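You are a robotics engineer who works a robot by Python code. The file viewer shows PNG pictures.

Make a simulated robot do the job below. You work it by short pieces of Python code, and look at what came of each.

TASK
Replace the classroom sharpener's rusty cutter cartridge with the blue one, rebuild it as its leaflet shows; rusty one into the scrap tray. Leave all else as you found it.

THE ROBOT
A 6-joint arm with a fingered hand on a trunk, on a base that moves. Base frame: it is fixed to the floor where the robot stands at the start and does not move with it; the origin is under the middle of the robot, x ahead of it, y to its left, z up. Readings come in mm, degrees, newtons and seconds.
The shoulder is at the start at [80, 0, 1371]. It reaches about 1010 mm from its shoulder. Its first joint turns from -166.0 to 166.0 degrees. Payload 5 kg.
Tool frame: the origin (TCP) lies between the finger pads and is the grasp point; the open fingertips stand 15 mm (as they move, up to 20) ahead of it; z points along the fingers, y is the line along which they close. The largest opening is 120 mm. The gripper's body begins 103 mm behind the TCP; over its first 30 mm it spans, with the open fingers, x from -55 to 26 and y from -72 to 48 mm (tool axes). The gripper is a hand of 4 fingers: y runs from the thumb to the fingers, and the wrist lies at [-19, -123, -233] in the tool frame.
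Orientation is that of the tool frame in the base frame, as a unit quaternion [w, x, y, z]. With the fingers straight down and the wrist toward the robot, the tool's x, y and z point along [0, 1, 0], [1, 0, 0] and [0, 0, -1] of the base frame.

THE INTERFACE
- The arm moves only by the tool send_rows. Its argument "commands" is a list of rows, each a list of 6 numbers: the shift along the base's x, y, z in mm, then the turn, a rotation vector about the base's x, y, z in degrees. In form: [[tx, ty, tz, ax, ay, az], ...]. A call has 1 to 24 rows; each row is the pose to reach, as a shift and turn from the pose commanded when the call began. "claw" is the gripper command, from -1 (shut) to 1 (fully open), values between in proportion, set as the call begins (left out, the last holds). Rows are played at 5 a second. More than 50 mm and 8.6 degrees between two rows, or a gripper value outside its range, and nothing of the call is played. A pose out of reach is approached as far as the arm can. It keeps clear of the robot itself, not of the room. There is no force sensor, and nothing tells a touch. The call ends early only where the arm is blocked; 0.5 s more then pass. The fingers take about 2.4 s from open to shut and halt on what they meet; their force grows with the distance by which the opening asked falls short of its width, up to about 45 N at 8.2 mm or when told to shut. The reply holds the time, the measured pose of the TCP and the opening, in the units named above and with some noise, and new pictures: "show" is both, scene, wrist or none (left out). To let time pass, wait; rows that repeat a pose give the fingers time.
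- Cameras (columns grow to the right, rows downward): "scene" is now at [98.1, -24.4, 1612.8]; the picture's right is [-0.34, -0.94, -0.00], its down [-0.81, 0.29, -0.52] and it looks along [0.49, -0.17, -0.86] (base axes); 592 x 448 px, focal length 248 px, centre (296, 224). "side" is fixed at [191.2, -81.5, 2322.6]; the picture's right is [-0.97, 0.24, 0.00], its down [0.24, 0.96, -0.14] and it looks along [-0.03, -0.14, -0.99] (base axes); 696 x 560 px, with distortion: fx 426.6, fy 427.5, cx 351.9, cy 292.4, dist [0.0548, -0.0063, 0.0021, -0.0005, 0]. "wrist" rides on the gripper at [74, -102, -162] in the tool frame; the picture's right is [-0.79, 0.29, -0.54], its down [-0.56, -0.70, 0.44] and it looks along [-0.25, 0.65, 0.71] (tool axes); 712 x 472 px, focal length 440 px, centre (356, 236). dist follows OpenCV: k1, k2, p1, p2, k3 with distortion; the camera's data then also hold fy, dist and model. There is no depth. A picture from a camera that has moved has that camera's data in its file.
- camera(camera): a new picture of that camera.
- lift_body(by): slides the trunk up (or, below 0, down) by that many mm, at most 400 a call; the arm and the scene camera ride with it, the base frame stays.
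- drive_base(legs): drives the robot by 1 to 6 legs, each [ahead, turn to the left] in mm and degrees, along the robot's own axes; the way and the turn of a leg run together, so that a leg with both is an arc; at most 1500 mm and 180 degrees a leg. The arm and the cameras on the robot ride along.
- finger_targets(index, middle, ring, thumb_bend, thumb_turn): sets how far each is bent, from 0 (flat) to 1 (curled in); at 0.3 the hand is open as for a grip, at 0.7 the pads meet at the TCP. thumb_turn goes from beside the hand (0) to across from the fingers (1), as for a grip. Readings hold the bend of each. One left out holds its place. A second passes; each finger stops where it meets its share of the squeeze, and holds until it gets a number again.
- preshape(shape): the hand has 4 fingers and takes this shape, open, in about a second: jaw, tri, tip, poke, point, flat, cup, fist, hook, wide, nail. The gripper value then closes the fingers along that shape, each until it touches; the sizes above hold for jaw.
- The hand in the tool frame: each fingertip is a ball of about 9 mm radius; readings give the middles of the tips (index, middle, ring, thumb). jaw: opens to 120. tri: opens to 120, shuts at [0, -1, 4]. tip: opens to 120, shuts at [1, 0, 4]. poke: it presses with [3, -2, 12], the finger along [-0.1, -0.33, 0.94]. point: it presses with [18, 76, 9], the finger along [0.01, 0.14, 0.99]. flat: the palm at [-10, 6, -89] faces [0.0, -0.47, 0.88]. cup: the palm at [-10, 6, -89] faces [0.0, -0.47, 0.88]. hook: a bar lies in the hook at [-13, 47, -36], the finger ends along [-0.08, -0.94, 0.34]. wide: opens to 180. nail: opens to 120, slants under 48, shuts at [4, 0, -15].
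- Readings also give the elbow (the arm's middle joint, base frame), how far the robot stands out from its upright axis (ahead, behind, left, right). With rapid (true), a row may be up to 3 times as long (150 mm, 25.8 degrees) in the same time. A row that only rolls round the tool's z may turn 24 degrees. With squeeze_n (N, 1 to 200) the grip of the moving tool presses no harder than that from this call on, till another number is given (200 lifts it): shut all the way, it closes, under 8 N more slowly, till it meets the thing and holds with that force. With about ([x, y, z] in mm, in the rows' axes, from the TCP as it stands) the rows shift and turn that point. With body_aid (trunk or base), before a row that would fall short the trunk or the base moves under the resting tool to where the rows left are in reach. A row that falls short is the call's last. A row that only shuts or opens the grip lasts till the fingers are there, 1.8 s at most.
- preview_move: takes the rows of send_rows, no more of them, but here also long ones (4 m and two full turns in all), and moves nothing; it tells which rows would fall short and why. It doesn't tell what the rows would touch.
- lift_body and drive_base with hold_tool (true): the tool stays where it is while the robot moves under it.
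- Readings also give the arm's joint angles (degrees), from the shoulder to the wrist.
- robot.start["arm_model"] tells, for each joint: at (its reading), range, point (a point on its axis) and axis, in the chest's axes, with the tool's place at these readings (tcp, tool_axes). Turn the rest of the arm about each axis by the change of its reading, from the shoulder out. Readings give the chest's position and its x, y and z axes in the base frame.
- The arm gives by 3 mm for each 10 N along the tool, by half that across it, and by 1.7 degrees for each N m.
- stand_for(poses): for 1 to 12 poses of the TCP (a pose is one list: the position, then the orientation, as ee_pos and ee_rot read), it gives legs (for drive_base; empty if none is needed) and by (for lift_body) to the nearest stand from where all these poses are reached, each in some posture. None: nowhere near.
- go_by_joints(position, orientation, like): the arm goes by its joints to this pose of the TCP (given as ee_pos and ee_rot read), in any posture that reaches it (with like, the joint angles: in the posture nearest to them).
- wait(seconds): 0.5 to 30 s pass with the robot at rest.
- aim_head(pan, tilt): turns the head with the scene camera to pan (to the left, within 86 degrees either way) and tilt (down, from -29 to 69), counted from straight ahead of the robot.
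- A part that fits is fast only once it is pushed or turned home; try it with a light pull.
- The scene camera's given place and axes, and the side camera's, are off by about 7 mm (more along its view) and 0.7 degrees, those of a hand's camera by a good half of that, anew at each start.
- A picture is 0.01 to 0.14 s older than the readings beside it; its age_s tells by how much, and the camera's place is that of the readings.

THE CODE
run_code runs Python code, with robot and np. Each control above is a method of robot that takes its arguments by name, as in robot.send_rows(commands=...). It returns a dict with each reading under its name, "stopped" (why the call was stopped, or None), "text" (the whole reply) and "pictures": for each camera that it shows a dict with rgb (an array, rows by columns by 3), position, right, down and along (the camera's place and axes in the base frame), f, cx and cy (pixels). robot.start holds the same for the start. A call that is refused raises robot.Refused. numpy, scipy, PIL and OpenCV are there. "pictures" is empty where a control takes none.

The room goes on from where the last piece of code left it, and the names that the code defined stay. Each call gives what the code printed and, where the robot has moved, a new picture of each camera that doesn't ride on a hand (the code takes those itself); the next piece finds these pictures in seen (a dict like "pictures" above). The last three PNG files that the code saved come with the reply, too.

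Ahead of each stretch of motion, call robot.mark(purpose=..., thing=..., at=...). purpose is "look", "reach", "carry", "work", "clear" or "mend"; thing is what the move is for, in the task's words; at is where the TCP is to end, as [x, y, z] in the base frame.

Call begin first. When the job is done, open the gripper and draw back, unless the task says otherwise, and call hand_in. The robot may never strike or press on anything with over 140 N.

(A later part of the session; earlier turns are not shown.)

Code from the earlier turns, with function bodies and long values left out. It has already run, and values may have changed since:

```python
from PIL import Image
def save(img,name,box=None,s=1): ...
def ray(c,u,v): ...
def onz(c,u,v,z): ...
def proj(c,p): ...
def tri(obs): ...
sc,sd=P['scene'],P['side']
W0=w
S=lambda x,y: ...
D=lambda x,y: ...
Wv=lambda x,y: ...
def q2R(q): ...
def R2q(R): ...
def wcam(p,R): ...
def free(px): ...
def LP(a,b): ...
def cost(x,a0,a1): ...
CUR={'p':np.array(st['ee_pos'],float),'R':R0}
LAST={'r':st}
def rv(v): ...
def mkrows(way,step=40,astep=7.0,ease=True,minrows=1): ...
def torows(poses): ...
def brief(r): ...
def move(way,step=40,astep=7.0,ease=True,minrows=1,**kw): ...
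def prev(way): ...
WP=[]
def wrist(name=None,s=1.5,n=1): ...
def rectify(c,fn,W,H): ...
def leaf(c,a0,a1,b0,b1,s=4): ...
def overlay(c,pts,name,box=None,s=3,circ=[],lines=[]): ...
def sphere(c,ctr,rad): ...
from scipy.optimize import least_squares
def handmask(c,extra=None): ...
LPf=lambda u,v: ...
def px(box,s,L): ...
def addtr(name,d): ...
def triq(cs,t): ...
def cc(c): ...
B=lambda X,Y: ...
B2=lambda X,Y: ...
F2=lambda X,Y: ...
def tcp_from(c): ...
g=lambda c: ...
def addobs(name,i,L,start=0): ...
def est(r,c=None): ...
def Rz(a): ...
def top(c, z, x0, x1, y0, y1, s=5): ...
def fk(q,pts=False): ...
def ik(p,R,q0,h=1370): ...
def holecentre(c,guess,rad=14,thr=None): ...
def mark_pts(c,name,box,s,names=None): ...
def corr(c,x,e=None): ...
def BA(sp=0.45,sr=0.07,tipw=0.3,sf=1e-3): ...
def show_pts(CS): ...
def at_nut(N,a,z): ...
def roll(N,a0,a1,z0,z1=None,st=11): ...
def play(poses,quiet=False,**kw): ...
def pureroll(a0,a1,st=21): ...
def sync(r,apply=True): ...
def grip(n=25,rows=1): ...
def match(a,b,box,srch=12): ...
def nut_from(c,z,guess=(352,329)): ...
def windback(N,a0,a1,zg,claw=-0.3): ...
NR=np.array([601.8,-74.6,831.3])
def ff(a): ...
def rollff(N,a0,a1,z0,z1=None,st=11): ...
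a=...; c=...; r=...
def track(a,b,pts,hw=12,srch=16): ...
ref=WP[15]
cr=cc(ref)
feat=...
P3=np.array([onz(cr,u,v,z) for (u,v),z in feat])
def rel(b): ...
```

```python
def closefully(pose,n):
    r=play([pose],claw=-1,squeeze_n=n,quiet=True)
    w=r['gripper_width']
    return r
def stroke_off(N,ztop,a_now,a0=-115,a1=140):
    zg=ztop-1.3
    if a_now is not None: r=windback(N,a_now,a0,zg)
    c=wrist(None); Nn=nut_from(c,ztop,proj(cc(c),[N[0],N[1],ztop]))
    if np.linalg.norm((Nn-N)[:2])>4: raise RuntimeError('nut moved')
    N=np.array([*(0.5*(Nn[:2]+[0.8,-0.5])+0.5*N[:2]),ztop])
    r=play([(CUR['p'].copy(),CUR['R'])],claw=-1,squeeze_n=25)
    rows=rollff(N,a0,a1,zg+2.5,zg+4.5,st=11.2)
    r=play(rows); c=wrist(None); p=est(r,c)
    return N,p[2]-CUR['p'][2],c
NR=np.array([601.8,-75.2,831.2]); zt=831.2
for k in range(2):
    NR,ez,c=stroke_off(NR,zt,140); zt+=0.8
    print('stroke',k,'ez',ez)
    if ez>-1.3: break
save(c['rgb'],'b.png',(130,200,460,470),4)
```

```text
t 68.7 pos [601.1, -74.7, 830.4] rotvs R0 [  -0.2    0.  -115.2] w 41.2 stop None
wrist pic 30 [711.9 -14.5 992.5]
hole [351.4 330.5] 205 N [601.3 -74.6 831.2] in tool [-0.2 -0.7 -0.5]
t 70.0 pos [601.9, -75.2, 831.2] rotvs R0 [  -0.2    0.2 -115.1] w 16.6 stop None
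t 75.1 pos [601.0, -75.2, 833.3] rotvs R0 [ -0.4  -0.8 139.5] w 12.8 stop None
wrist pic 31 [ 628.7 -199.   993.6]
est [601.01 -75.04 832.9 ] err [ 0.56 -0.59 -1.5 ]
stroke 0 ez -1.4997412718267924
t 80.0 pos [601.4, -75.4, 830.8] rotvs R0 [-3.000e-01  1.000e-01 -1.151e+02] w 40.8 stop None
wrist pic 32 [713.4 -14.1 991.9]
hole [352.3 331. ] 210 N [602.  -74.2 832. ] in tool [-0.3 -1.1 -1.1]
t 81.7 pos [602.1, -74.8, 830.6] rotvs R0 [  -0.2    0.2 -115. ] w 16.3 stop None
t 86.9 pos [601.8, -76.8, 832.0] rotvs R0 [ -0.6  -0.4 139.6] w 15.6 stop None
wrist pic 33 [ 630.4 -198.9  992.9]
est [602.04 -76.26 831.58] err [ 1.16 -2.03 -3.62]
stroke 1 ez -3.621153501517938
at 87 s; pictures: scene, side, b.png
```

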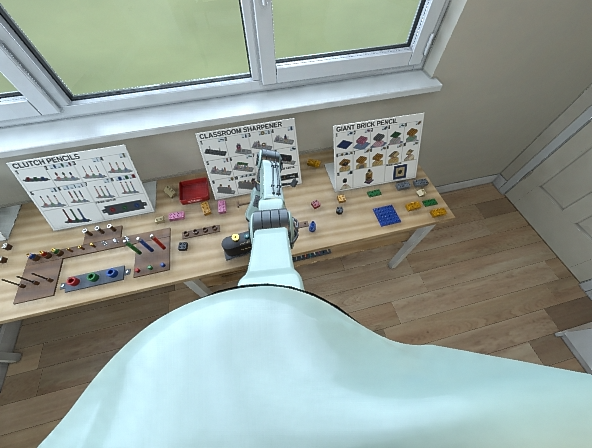

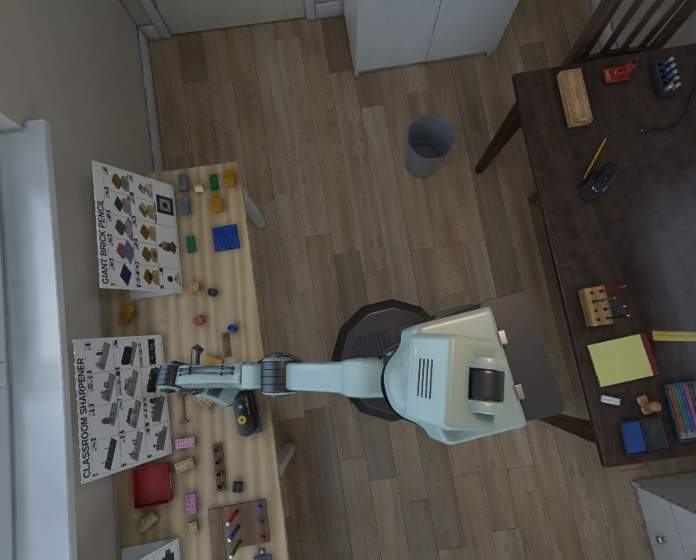

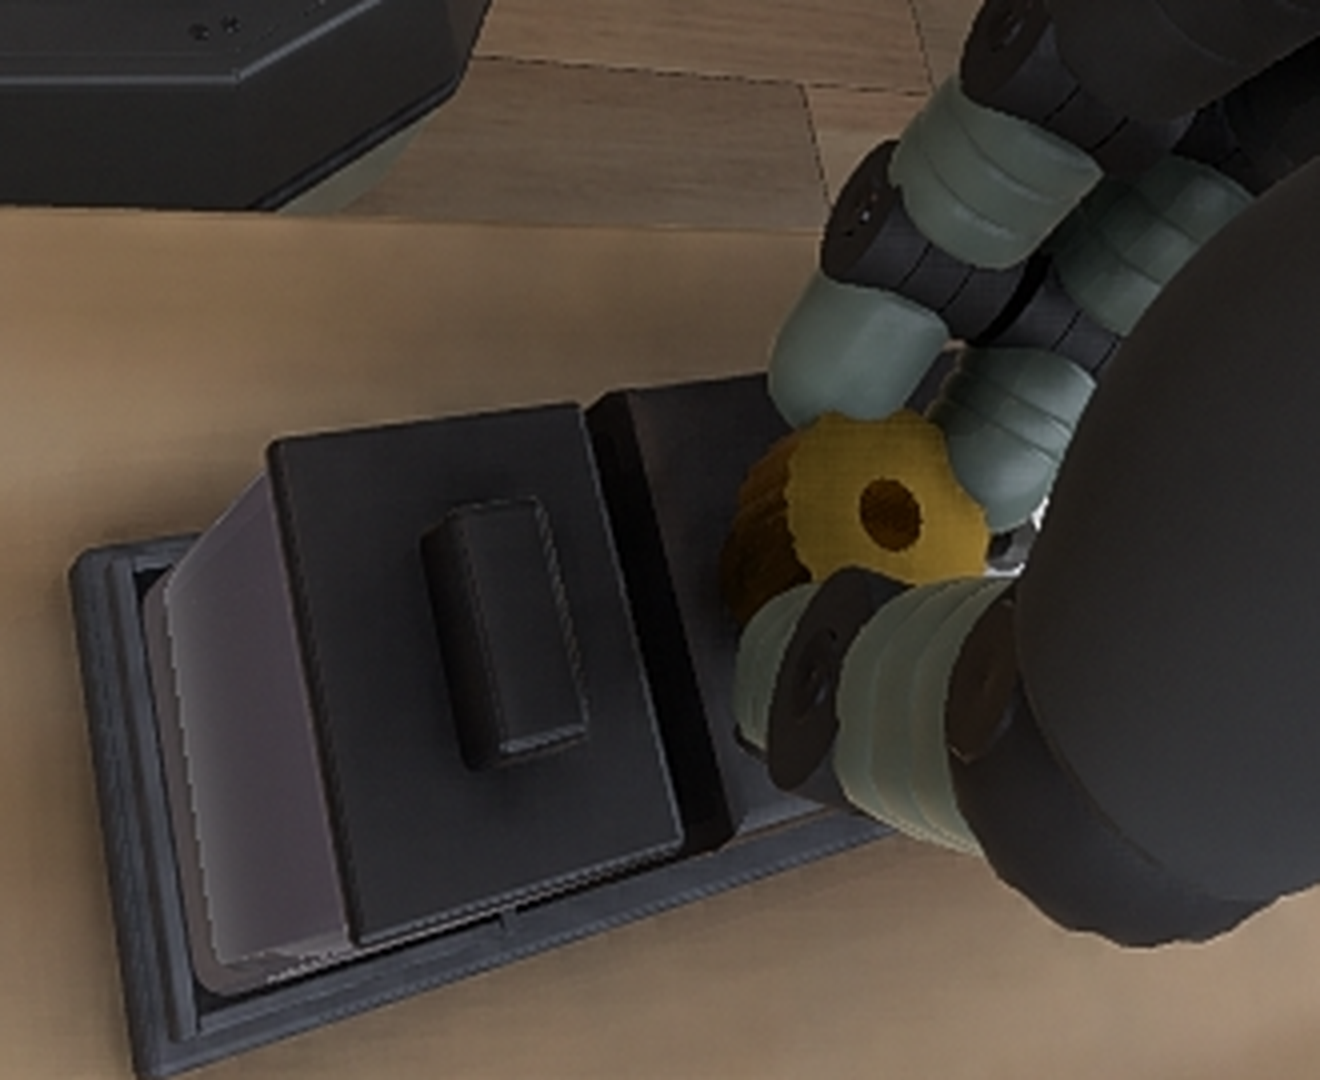

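```python
def rel2(ref,b,feat,nutq,zn):
    cr=cc(ref);P3=np.array([onz(cr,u,v,z) for (u,v),z in feat])
    d=track(ref,b,[f[0] for f in feat],hw=10,srch=12)
    ok=[i for i in range(len(feat)) if d[i] is not None]
    def f(x):
        return np.concatenate([proj(cr,rv(x[3:]).apply(P3[i]-P3[0])+P3[0]+x[:3])-(np.array(feat[i][0])+d[i]) for i in ok]+[[0.1*x[2],0.3*x[3],0.3*x[4]]])
    o=least_squares(f,np.zeros(6));x=o.x
    dn=holecentre(b,nutq)[0]-holecentre(ref,nutq)[0]
    N0=onz(cr,*nutq,zn)
    Nn=rv(x[3:]).apply(N0-P3[0])+P3[0]+x[:3]
    e=np.array(nutq)+dn-proj(cr,Nn);J=proj(cr,Nn+[0,0,1])-proj(cr,Nn)
    print(len(ok),x.round(2),'rms',np.sqrt(np.mean(o.fun**2)).round(2),'rise',(e@J/(J@J)).round(2),'perp',(np.cross(np.r_[J,0],np.r_[e,0])[2]/np.linalg.norm(J)).round(2))
fA=[((286,299),803),((275,301),797.7),((198,310),797.7),((219,435),797.7),((300,411),797.7),((264,325),807),((275,383),807),((150,340),731)]
for i in (23,24,29,31,33): rel2(WP[33],WP[i],fA,(352.5,328.7),832)
fB=[((269,243),797.7),((268,311),797.7),((268,322),803),((304,262),807),((218,277),731),((223,346),733),((368,455),803)]
for i in (13,19,25,30,32): rel2(WP[25],WP[i],fB,(351,330.5),831)
```

```text
7 [ 0.45 -0.41  2.42  0.06  0.67  0.4 ] rms 0.28 rise -2.26 perp -0.34
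7 [ 0.22 -0.04  1.49 -0.08  0.17 -0.17] rms 0.11 rise -2.39 perp -0.14
7 [-0.01 -0.62 -0.22 -0.35  0.06 -0.2 ] rms 0.18 rise -1.89 perp -0.09
6 [ 1.11 -0.49 -0.14 -0.52  0.06 -0.06] rms 0.15 rise -0.79 perp -0.13
8 [ 0.    0.    0.   -0.01  0.   -0.01] rms 0.01 rise -0.01 perp -0.02
7 [-2.44 -1.44  4.58  0.09  0.35 -2.2 ] rms 0.22 rise -1.72 perp 0.77
7 [-1.79 -0.    3.61  0.15  0.08 -0.85] rms 0.12 rise -0.85 perp -0.25
7 [ 0.    0.01  0.02  0.01 -0.    0.  ] rms 0.02 rise -0.02 perp -0.01
6 [-0.15  0.23 -0.18  0.16 -0.01 -0.3 ] rms 0.1 rise 0.92 perp -0.01
7 [ 0.23  0.81  0.42  0.18 -0.3  -0.49] rms 0.11 rise 1.68 perp -0.06
at 87 s; pictures: none, as the robot has not moved
```

```python
zt=833.2
for k in range(3):
    NR,ez,c=stroke_off(NR,zt,140); zt+=0.88
    print('stroke',k,'ez',ez); rel2(WP[33],c,fA,(352.5,328.7),832)
    if ez>-1.3: break
save(c['rgb'],'b.png',(130,200,460,470),4)
```

```text
t 91.5 pos [602.1, -74.0, 832.6] rotvs R0 [   0.     0.  -115.3] w 43.7 stop None
wrist pic 34 [713.4 -15.1 993.3]
hole [354.4 329.9] 206 N [602.1 -74.8 833.2] in tool [-0.8 -0.4 -1.8]
t 93.2 pos [602.0, -75.2, 831.2] rotvs R0 [ 1.000e-01  3.000e-01 -1.151e+02] w 16.7 stop None
t 98.5 pos [601.2, -75.1, 835.6] rotvs R0 [-1.000e-01 -3.000e-01  1.398e+02] w 15.4 stop None
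wrist pic 35 [ 631.6 -198.   998.1]
est [601.75 -75.21 835.9 ] err [ 0.63 -0.78 -0.5 ]
stroke 0 ez -0.5028708350848774
6 [ 0.65 -0.88 -3.53  0.06 -0.16 -0.13] rms 0.11 rise 6.77 perp 0.98
at 99 s; pictures: scene, side, b.png
```

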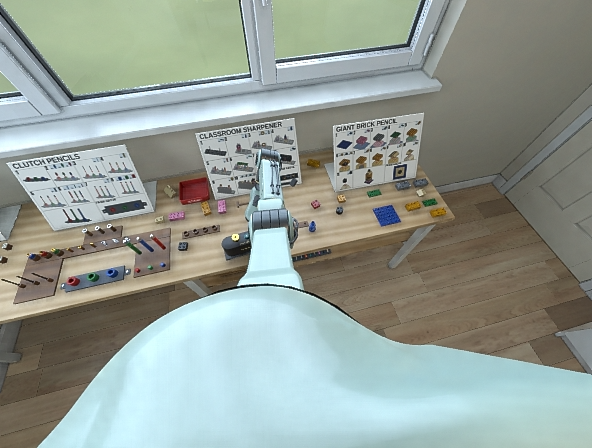

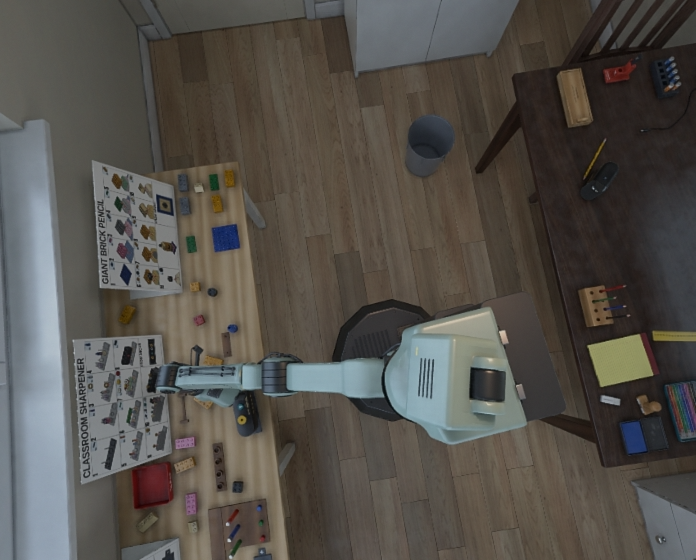

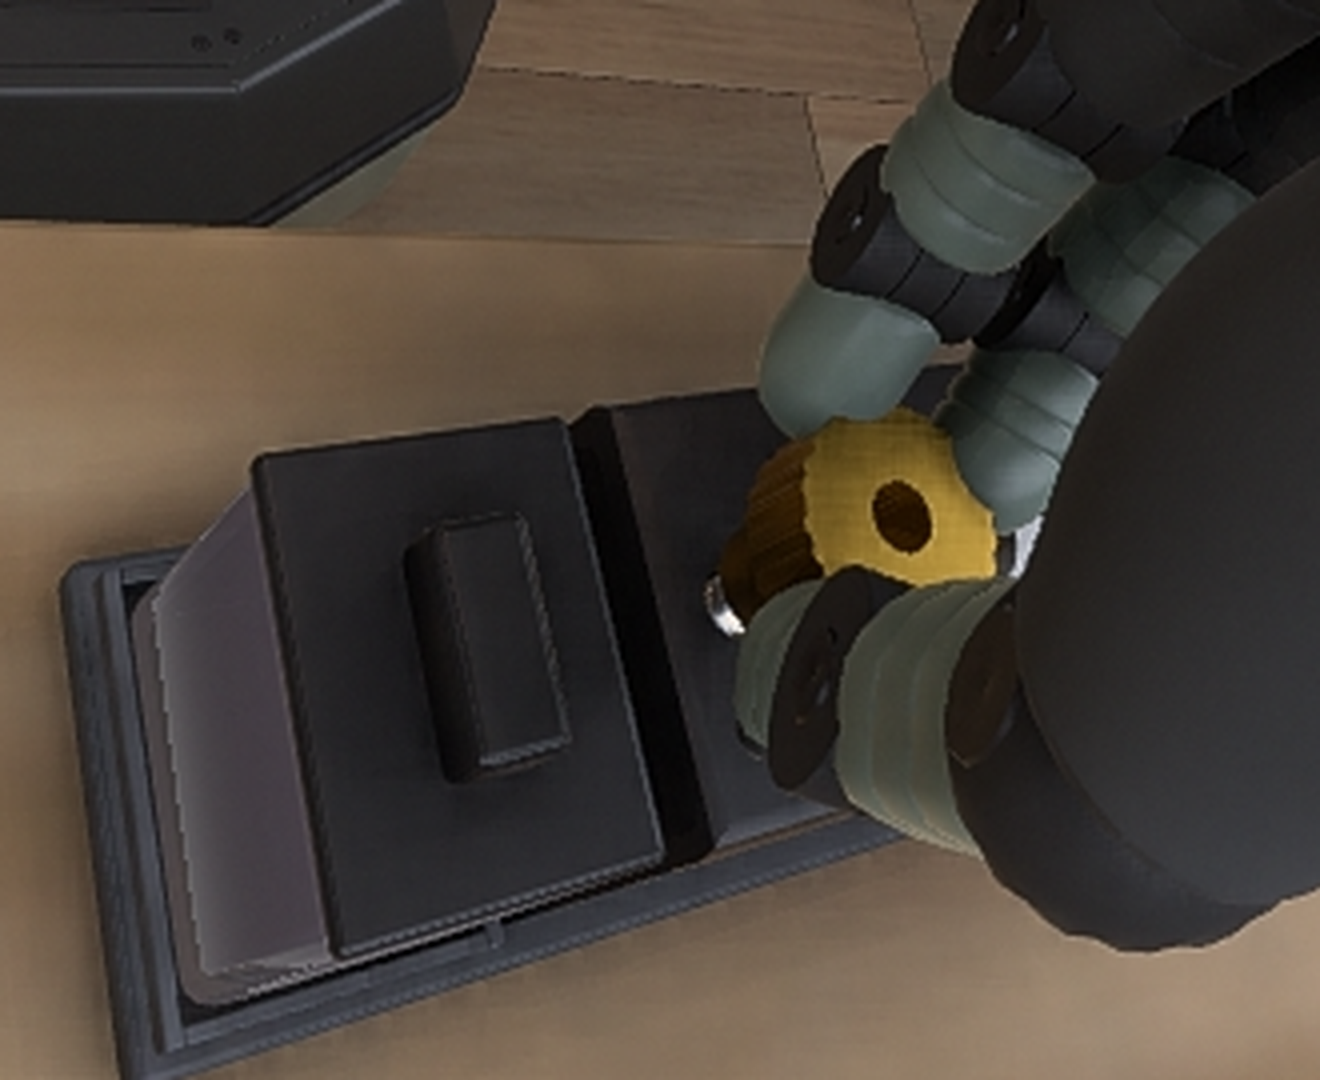

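```python
from PIL import ImageDraw
# calibrate side cam with points known from the wrist camera
kp=[((333+0,0),None)]
sdc=dict(sd)
def grid(img,x0,x1,y0,y1,s,stp=50):
    im=Image.fromarray(img);d=ImageDraw.Draw(im)
    for X in range(int(np.ceil(x0/stp))*stp,int(x1)+1,stp):
        d.line([0,(x1-X)*s,im.width,(x1-X)*s],fill=(0,255,255),width=1);d.text((2,(x1-X)*s+1),str(X),fill='white')
    for Y in range(int(np.ceil(y0/stp))*stp,int(y1)+1,stp):
        d.line([(y1-Y)*s,0,(y1-Y)*s,im.height],fill=(0,255,255),width=1);d.text(((y1-Y)*s+2,2),str(Y),fill='white')
    return np.array(im)
save(grid(top(sd,724,450,1100,-650,400,1.5),450,1100,-650,400,1.5),'a.png')
save(grid(top(cc(W0),724,470,760,-480,-100,3.5),470,760,-480,-100,3.5),'b.png')
save(WP[32]['rgb'],'c.png',(0,0,400,300),3.5)
```

```text
at 99 s; pictures: a.png, b.png, c.png
```

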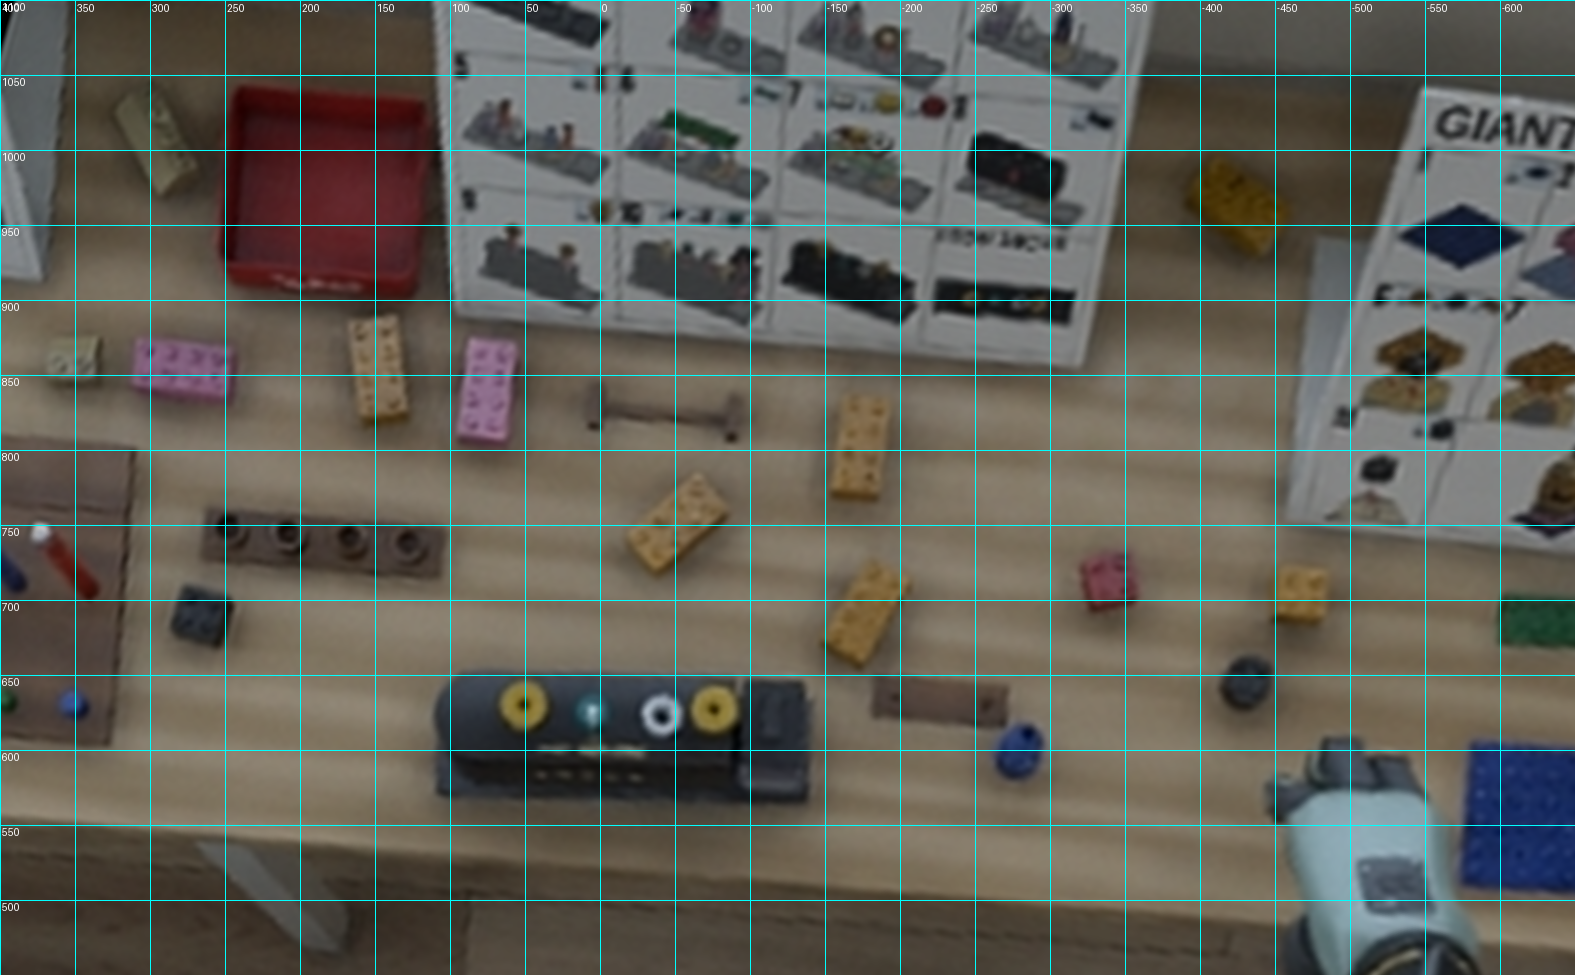

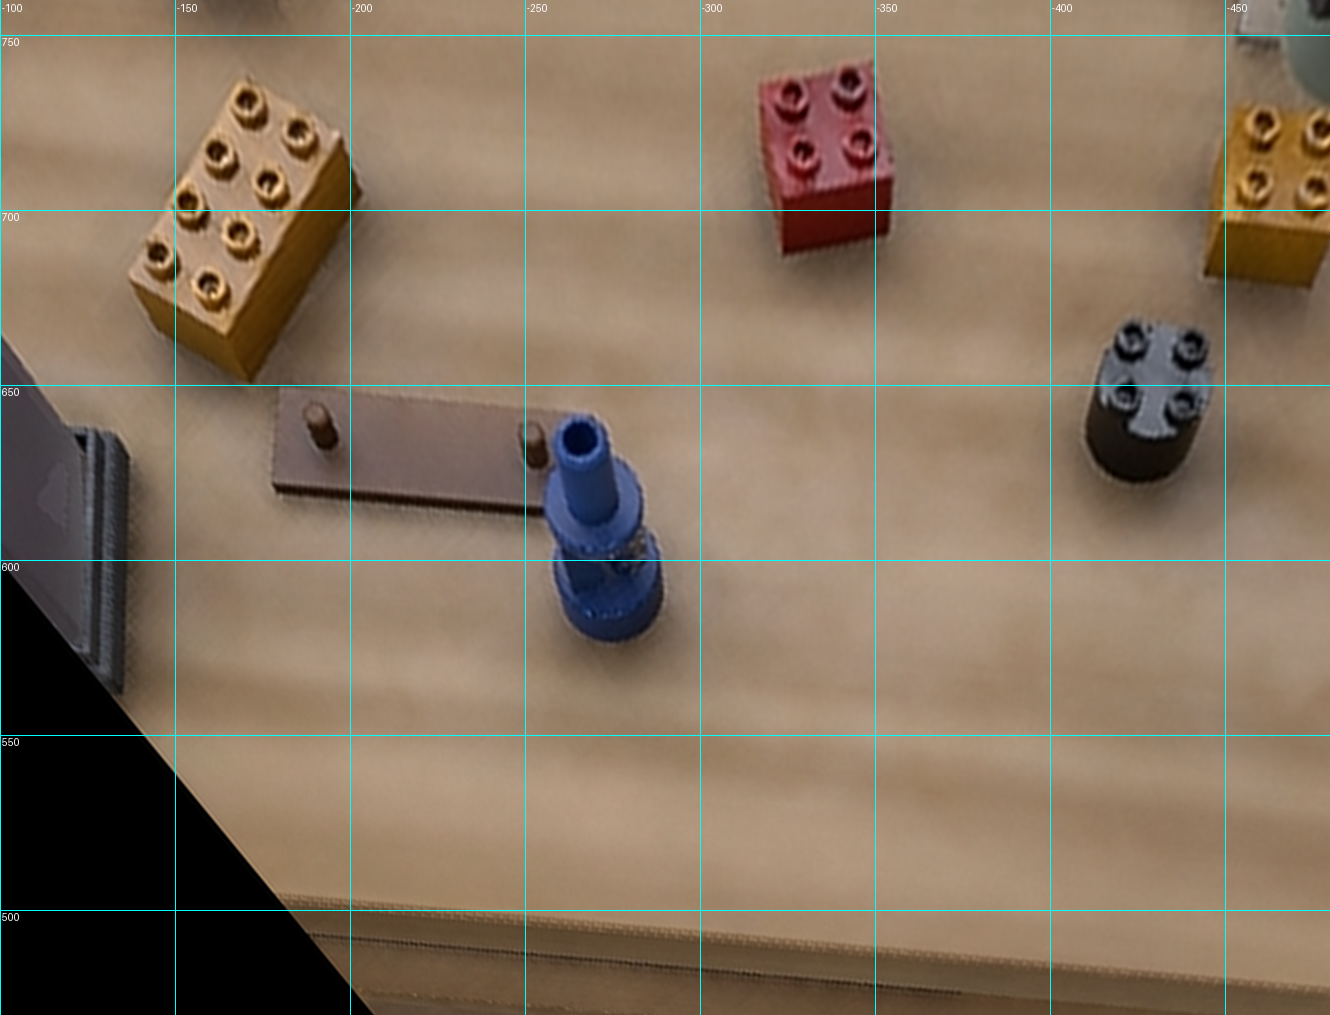

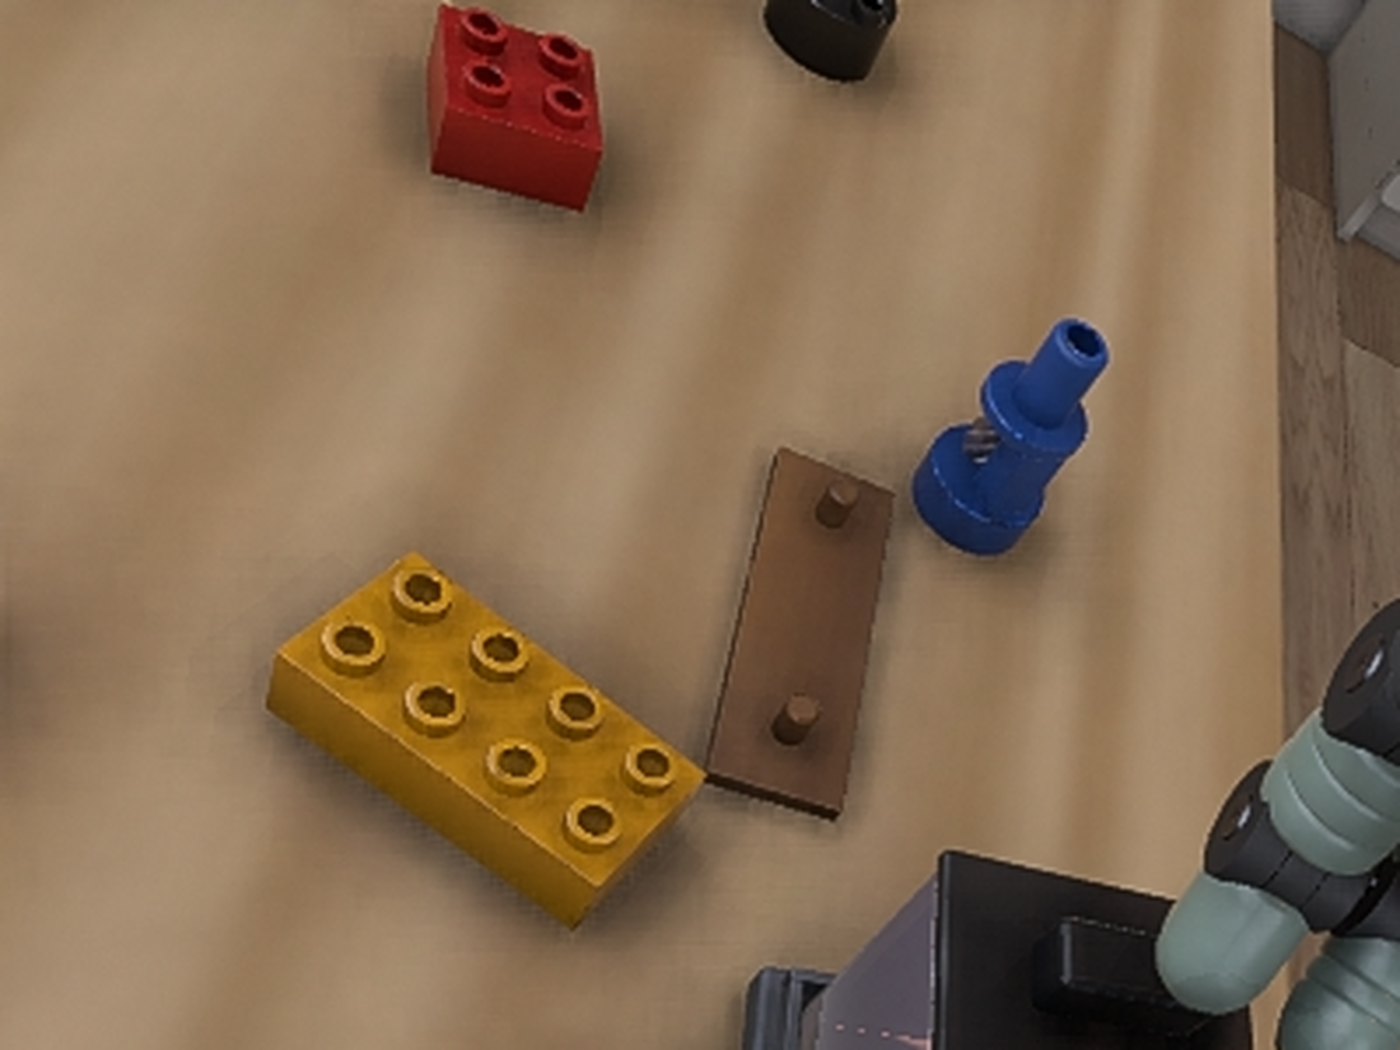

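```python
robot.mark(purpose='carry',thing='right thumb nut',at=[595,205,746])
p0=CUR['p'].copy()
way=[(p0+[0,0,18],Rz(140)),([601,-60,872],Rz(125)),([598,120,872],Rz(30)),([595,195,830],Rz(3)),([595,205,790],Rz(0)),([595,205,756],Rz(0))]
prev(way)
r=move(way,step=30,astep=8)
c=wrist('a.png'); p=est(r,c); print(holecentre(c,(355,329)))
save(c['rgb'],'b.png',(230,220,460,420),5)
```

```text
would fall short: row 1, 2, 3 (row 1: joint 5 at its end (1 is at the shoulder); short by 4.0 mm and 0.0 degrees; another posture of the arm reaches the last pose; with body_aid the robot looks for a place from which the rows are in reach)
fingertips at the last pose, as now bent (base frame): [[611.0, 217.0, 751.0], [613.0, 193.0, 751.0], [589.0, 172.0, 834.0], [577.0, 205.0, 753.0]]
STOPPED time_s: 99.2
ee_pos: [601.0, -72.8, 848.4]
ee_rot: [0.001, -0.42, 0.907, 0.002]
gripper_width: 15.4
shape: tri
bend: [0.65, 0.64, 1.0, 0.64, 1.0]
fingertips: [[12.3, 15.7, 4.8], [-12.2, 18.0, 5.0], [-33.2, -5.2, -77.6], [0.1, -19.0, 3.1]]
joint angles: [12.5, 43.8, 0.0, 39.0, 18.3, -115.4, -149.3]
elbow: [381.6, -67.4, 1162.5]
out of reach, approached as far as the arm can: row 1 (row 1: joint 5 at its end (1 is at the shoulder); short by 5.0 mm and 0.0 degrees)
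joints allow a turn about the tool's z of: [260.0, -10.0]
trunk travel left (down, up): [-710.0, 130.0]
robot x, y, heading: [2.3, 0.2, -0.1]
stands out: [767.0, 296.0, 338.0, 338.0]
chest position: [0.6, -0.0, 1428.6]
chest axes: [[1.0, 0.0002, 0.0001], [-0.0002, 1.0, 0.0001], [-0.0001, -0.0001, 1.0]]
head pan, tilt: [-19.6, 58.8]
Traceback (most recent call last):
  File "code43", line 6, in <module>
    r=move(way,step=30,astep=8)
  File "code4", line 39, in move
    return play(mkrows(way,step,astep,ease,minrows),**kw)
  File "code28", line 9, in play
    print('STOPPED',r['text']); CUR['p']=np.array(r['ee_pos'],float);CUR['R']=q2R(r['ee_rot']); raise RuntimeError('stopped')
                                                                                                ^^^^^^^^^^^^^^^^^^^^^^^^^^^^^
RuntimeError: stopped
at 99 s; pictures: scene, side
```

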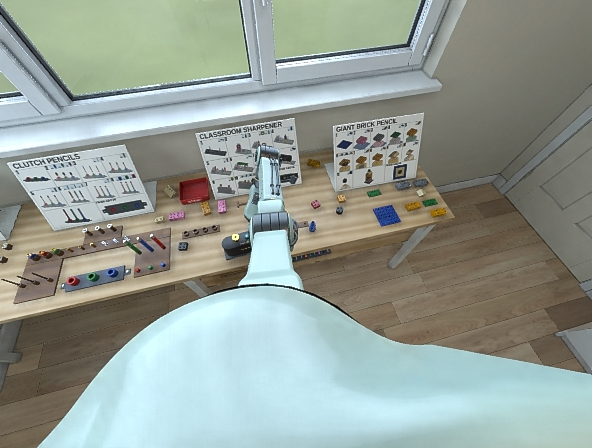

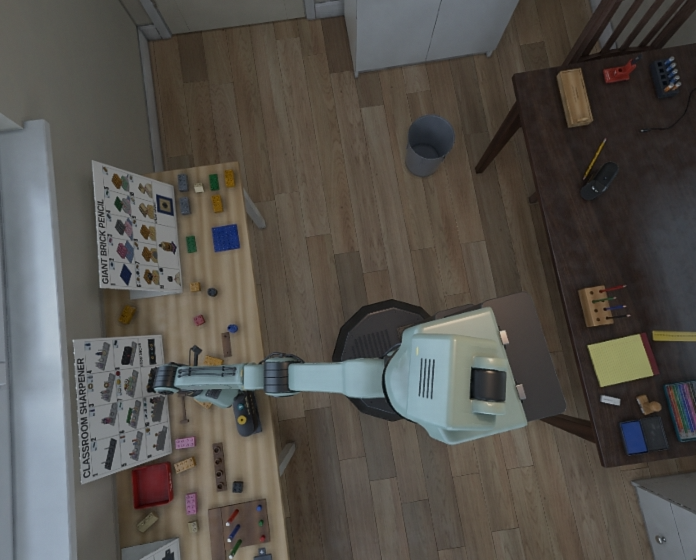

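```python
def check(poses):
    idx=np.unique(np.linspace(0,len(poses)-1,min(24,len(poses))).round().astype(int))
    t=robot.preview_move(commands=torows([poses[i] for i in idx]))['text']
    if not t.startswith('every row'): print(t); raise RuntimeError('preview short')
def move(way,step=40,astep=7.0,ease=True,minrows=1,**kw):
    ps=mkrows(way,step,astep,ease,minrows); check(ps)
    return play(ps,**kw)
r=LAST['r']; CUR['R']=Rz(139.8); sync(r)
way=[([601,-68,851],Rz(118)),([600,-20,868],Rz(80)),([598,120,868],Rz(25)),([595,195,830],Rz(3)),([595,205,790],Rz(0)),([595,205,756],Rz(0))]
r=move(way,step=30,astep=8)
c=wrist('a.png'); p=est(r,c); print(holecentre(c,(355,329))); sync(r,False)
save(c['rgb'],'b.png',(230,220,460,420),5)
```

```text
sync [601.18 -74.62 848.58] was [601.  -72.8 848.4] spread [0.25 0.36 0.22]
t 103.8 pos [594.5, 207.2, 756.5] rotvs R0 [0.  0.2 0. ] w 14.8 stop None
wrist pic 36 [493.3 279.4 917.7]
est [594.62 206.14 756.  ] err [-0.38  1.14 -0.  ]
(array([351.58706866, 326.25329064]), 351.375)
sync [595.45 205.01 756.25] was [595. 205. 756.] spread [0.11 0.34 0.17]
at 104 s; pictures: scene, side, a.png, b.png
```

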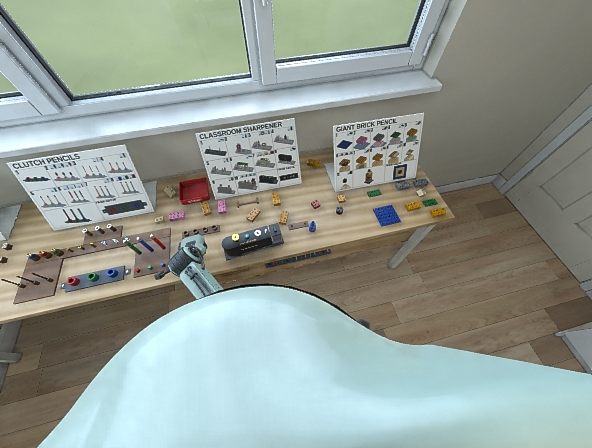

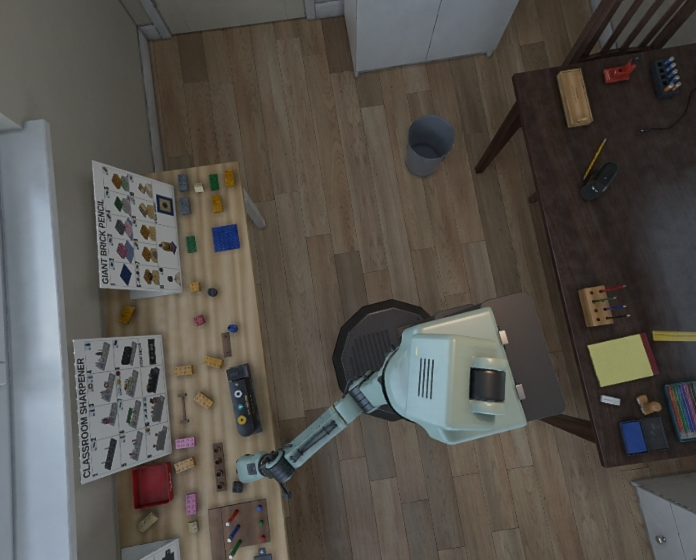

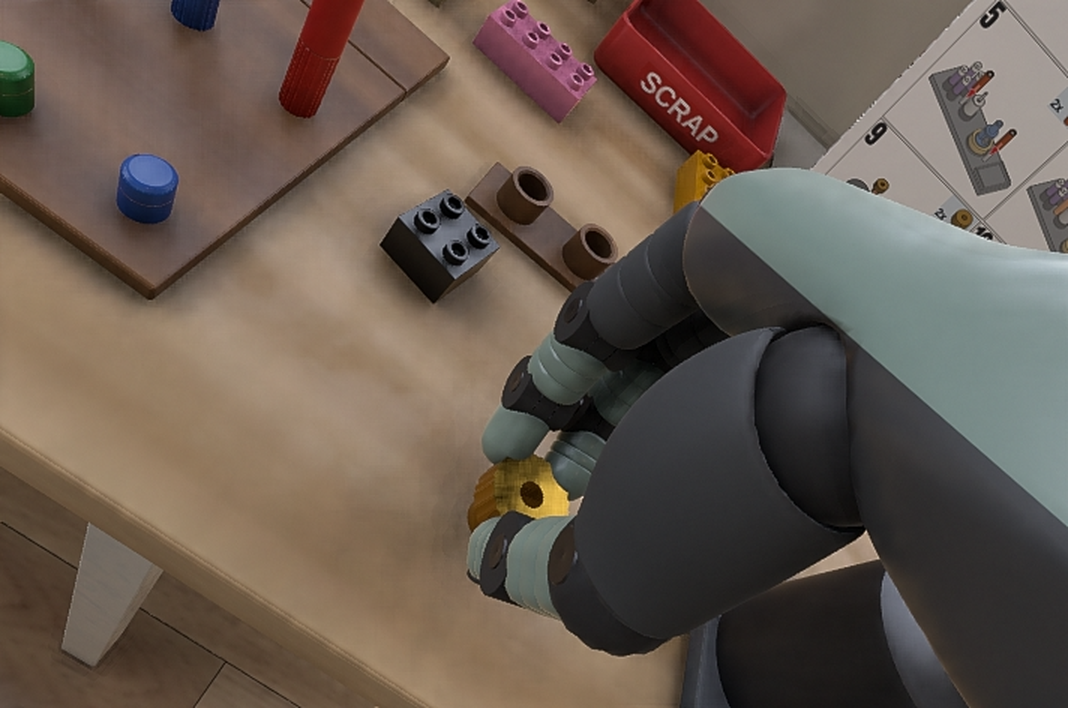

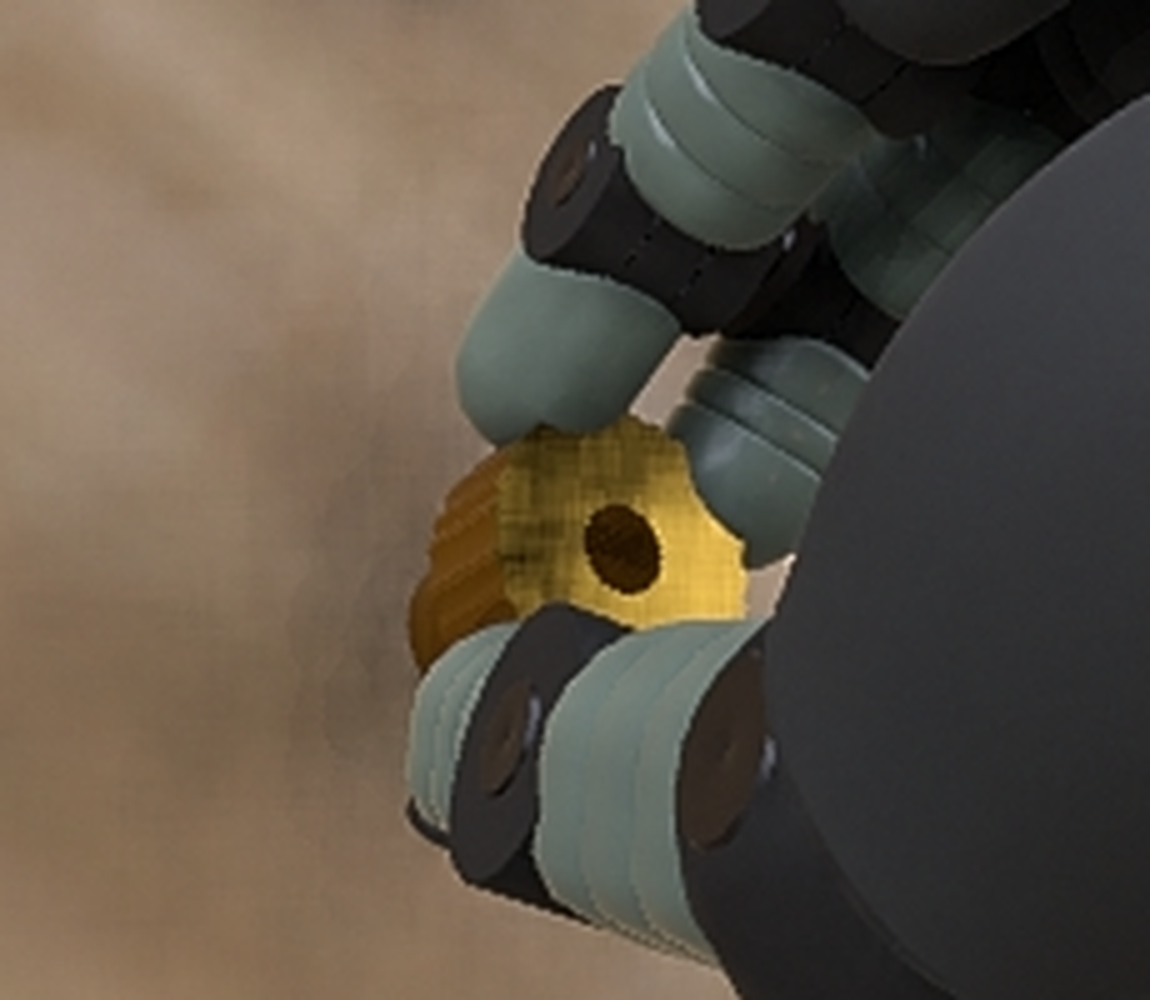

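```python
r=move([([595,205,744],Rz(0))],step=4)
c=wrist(None); p=est(r,c)
save(c['rgb'],'b.png',(230,220,460,420),5)
```

```text
t 104.8 pos [595.6, 204.7, 747.9] rotvs R0 [ 0.2 -0.2  0. ] w 15.4 stop None
wrist pic 37 [493.8 278.5 909.8]
est [595.71 204.83 747.75] err [ 0.71 -0.17  3.75]
at 105 s; pictures: scene, side, b.png
```

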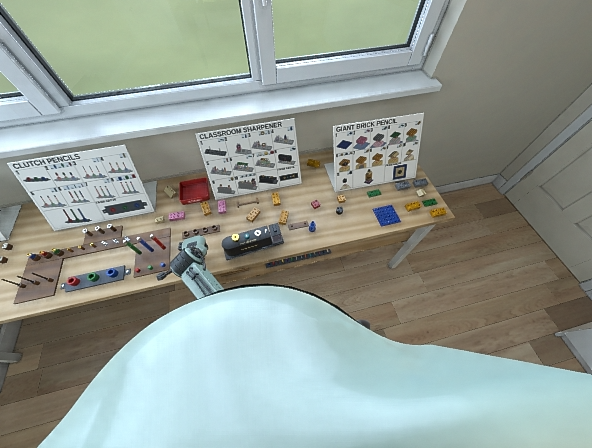

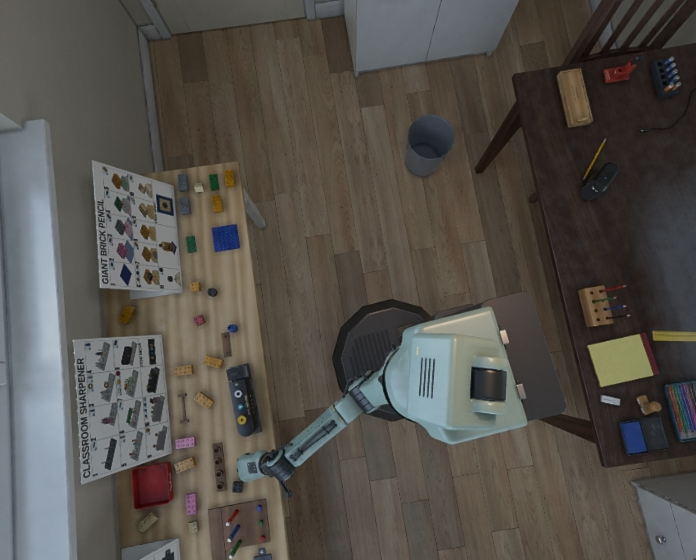

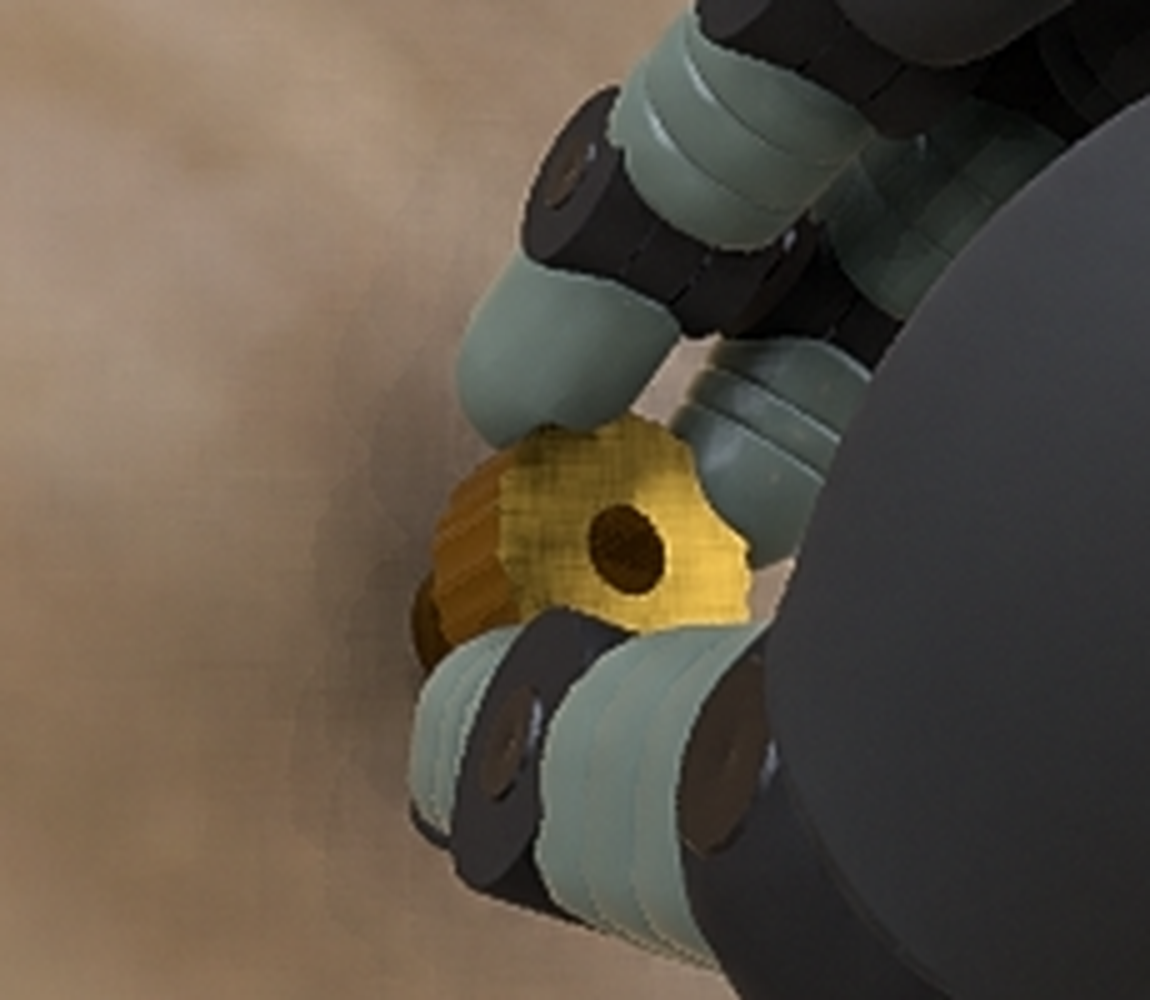

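```python
robot.mark(purpose='clear',thing='right thumb nut',at=[595,205,790])
r=play([(np.array([595.3,205,747.3]),Rz(0))],quiet=True)
r=play([(np.array([595.3,205,747.3]),Rz(0))],claw=-0.3)
c=wrist(None); est(r,c); PK1=nut_from(c,749.3,(353,329)); 
save(c['rgb'],'a.png',(230,220,460,420),4)
robot.mark(purpose='reach',thing='left thumb nut',at=[600,44,827])
way=[([595,205,790],Rz(-4)),([597,170,845],Rz(-35)),([600,70,858],Rz(-90)),([600.5,44,848],Rz(-103))]
r=move(way,step=30,astep=8)
c=wrist(None); est(r,c)
NL=np.array([600.3,43.7,828.4])
overlay(cc(c),[NL,[601.5,-74.7,811]],'b.png',(60,100,460,470),3.5,circ=[(NL,13.7),(NL,4)])
```

```text
t 106.9 pos [595.3, 204.9, 748.1] rotvs R0 [-0.2  0.1  0. ] w 43.5 stop None
wrist pic 38 [494.2 279.5 908. ]
est [595.75 204.76 747.25] err [ 0.45 -0.24 -0.05]
hole [354.9 331.2] 216 N [594.7 203.9 749.3] in tool [-0.8 -1.5 -2.9]
t 110.3 pos [599.4, 43.5, 846.7] rotvs R0 [   0.2    0.  -103. ] w 43.6 stop None
wrist pic 39 [ 694.7  125.8 1009.4]
est [599.62  43.52 846.88] err [-0.88 -0.48 -1.12]
at 110 s; pictures: scene, side, a.png, b.png
```

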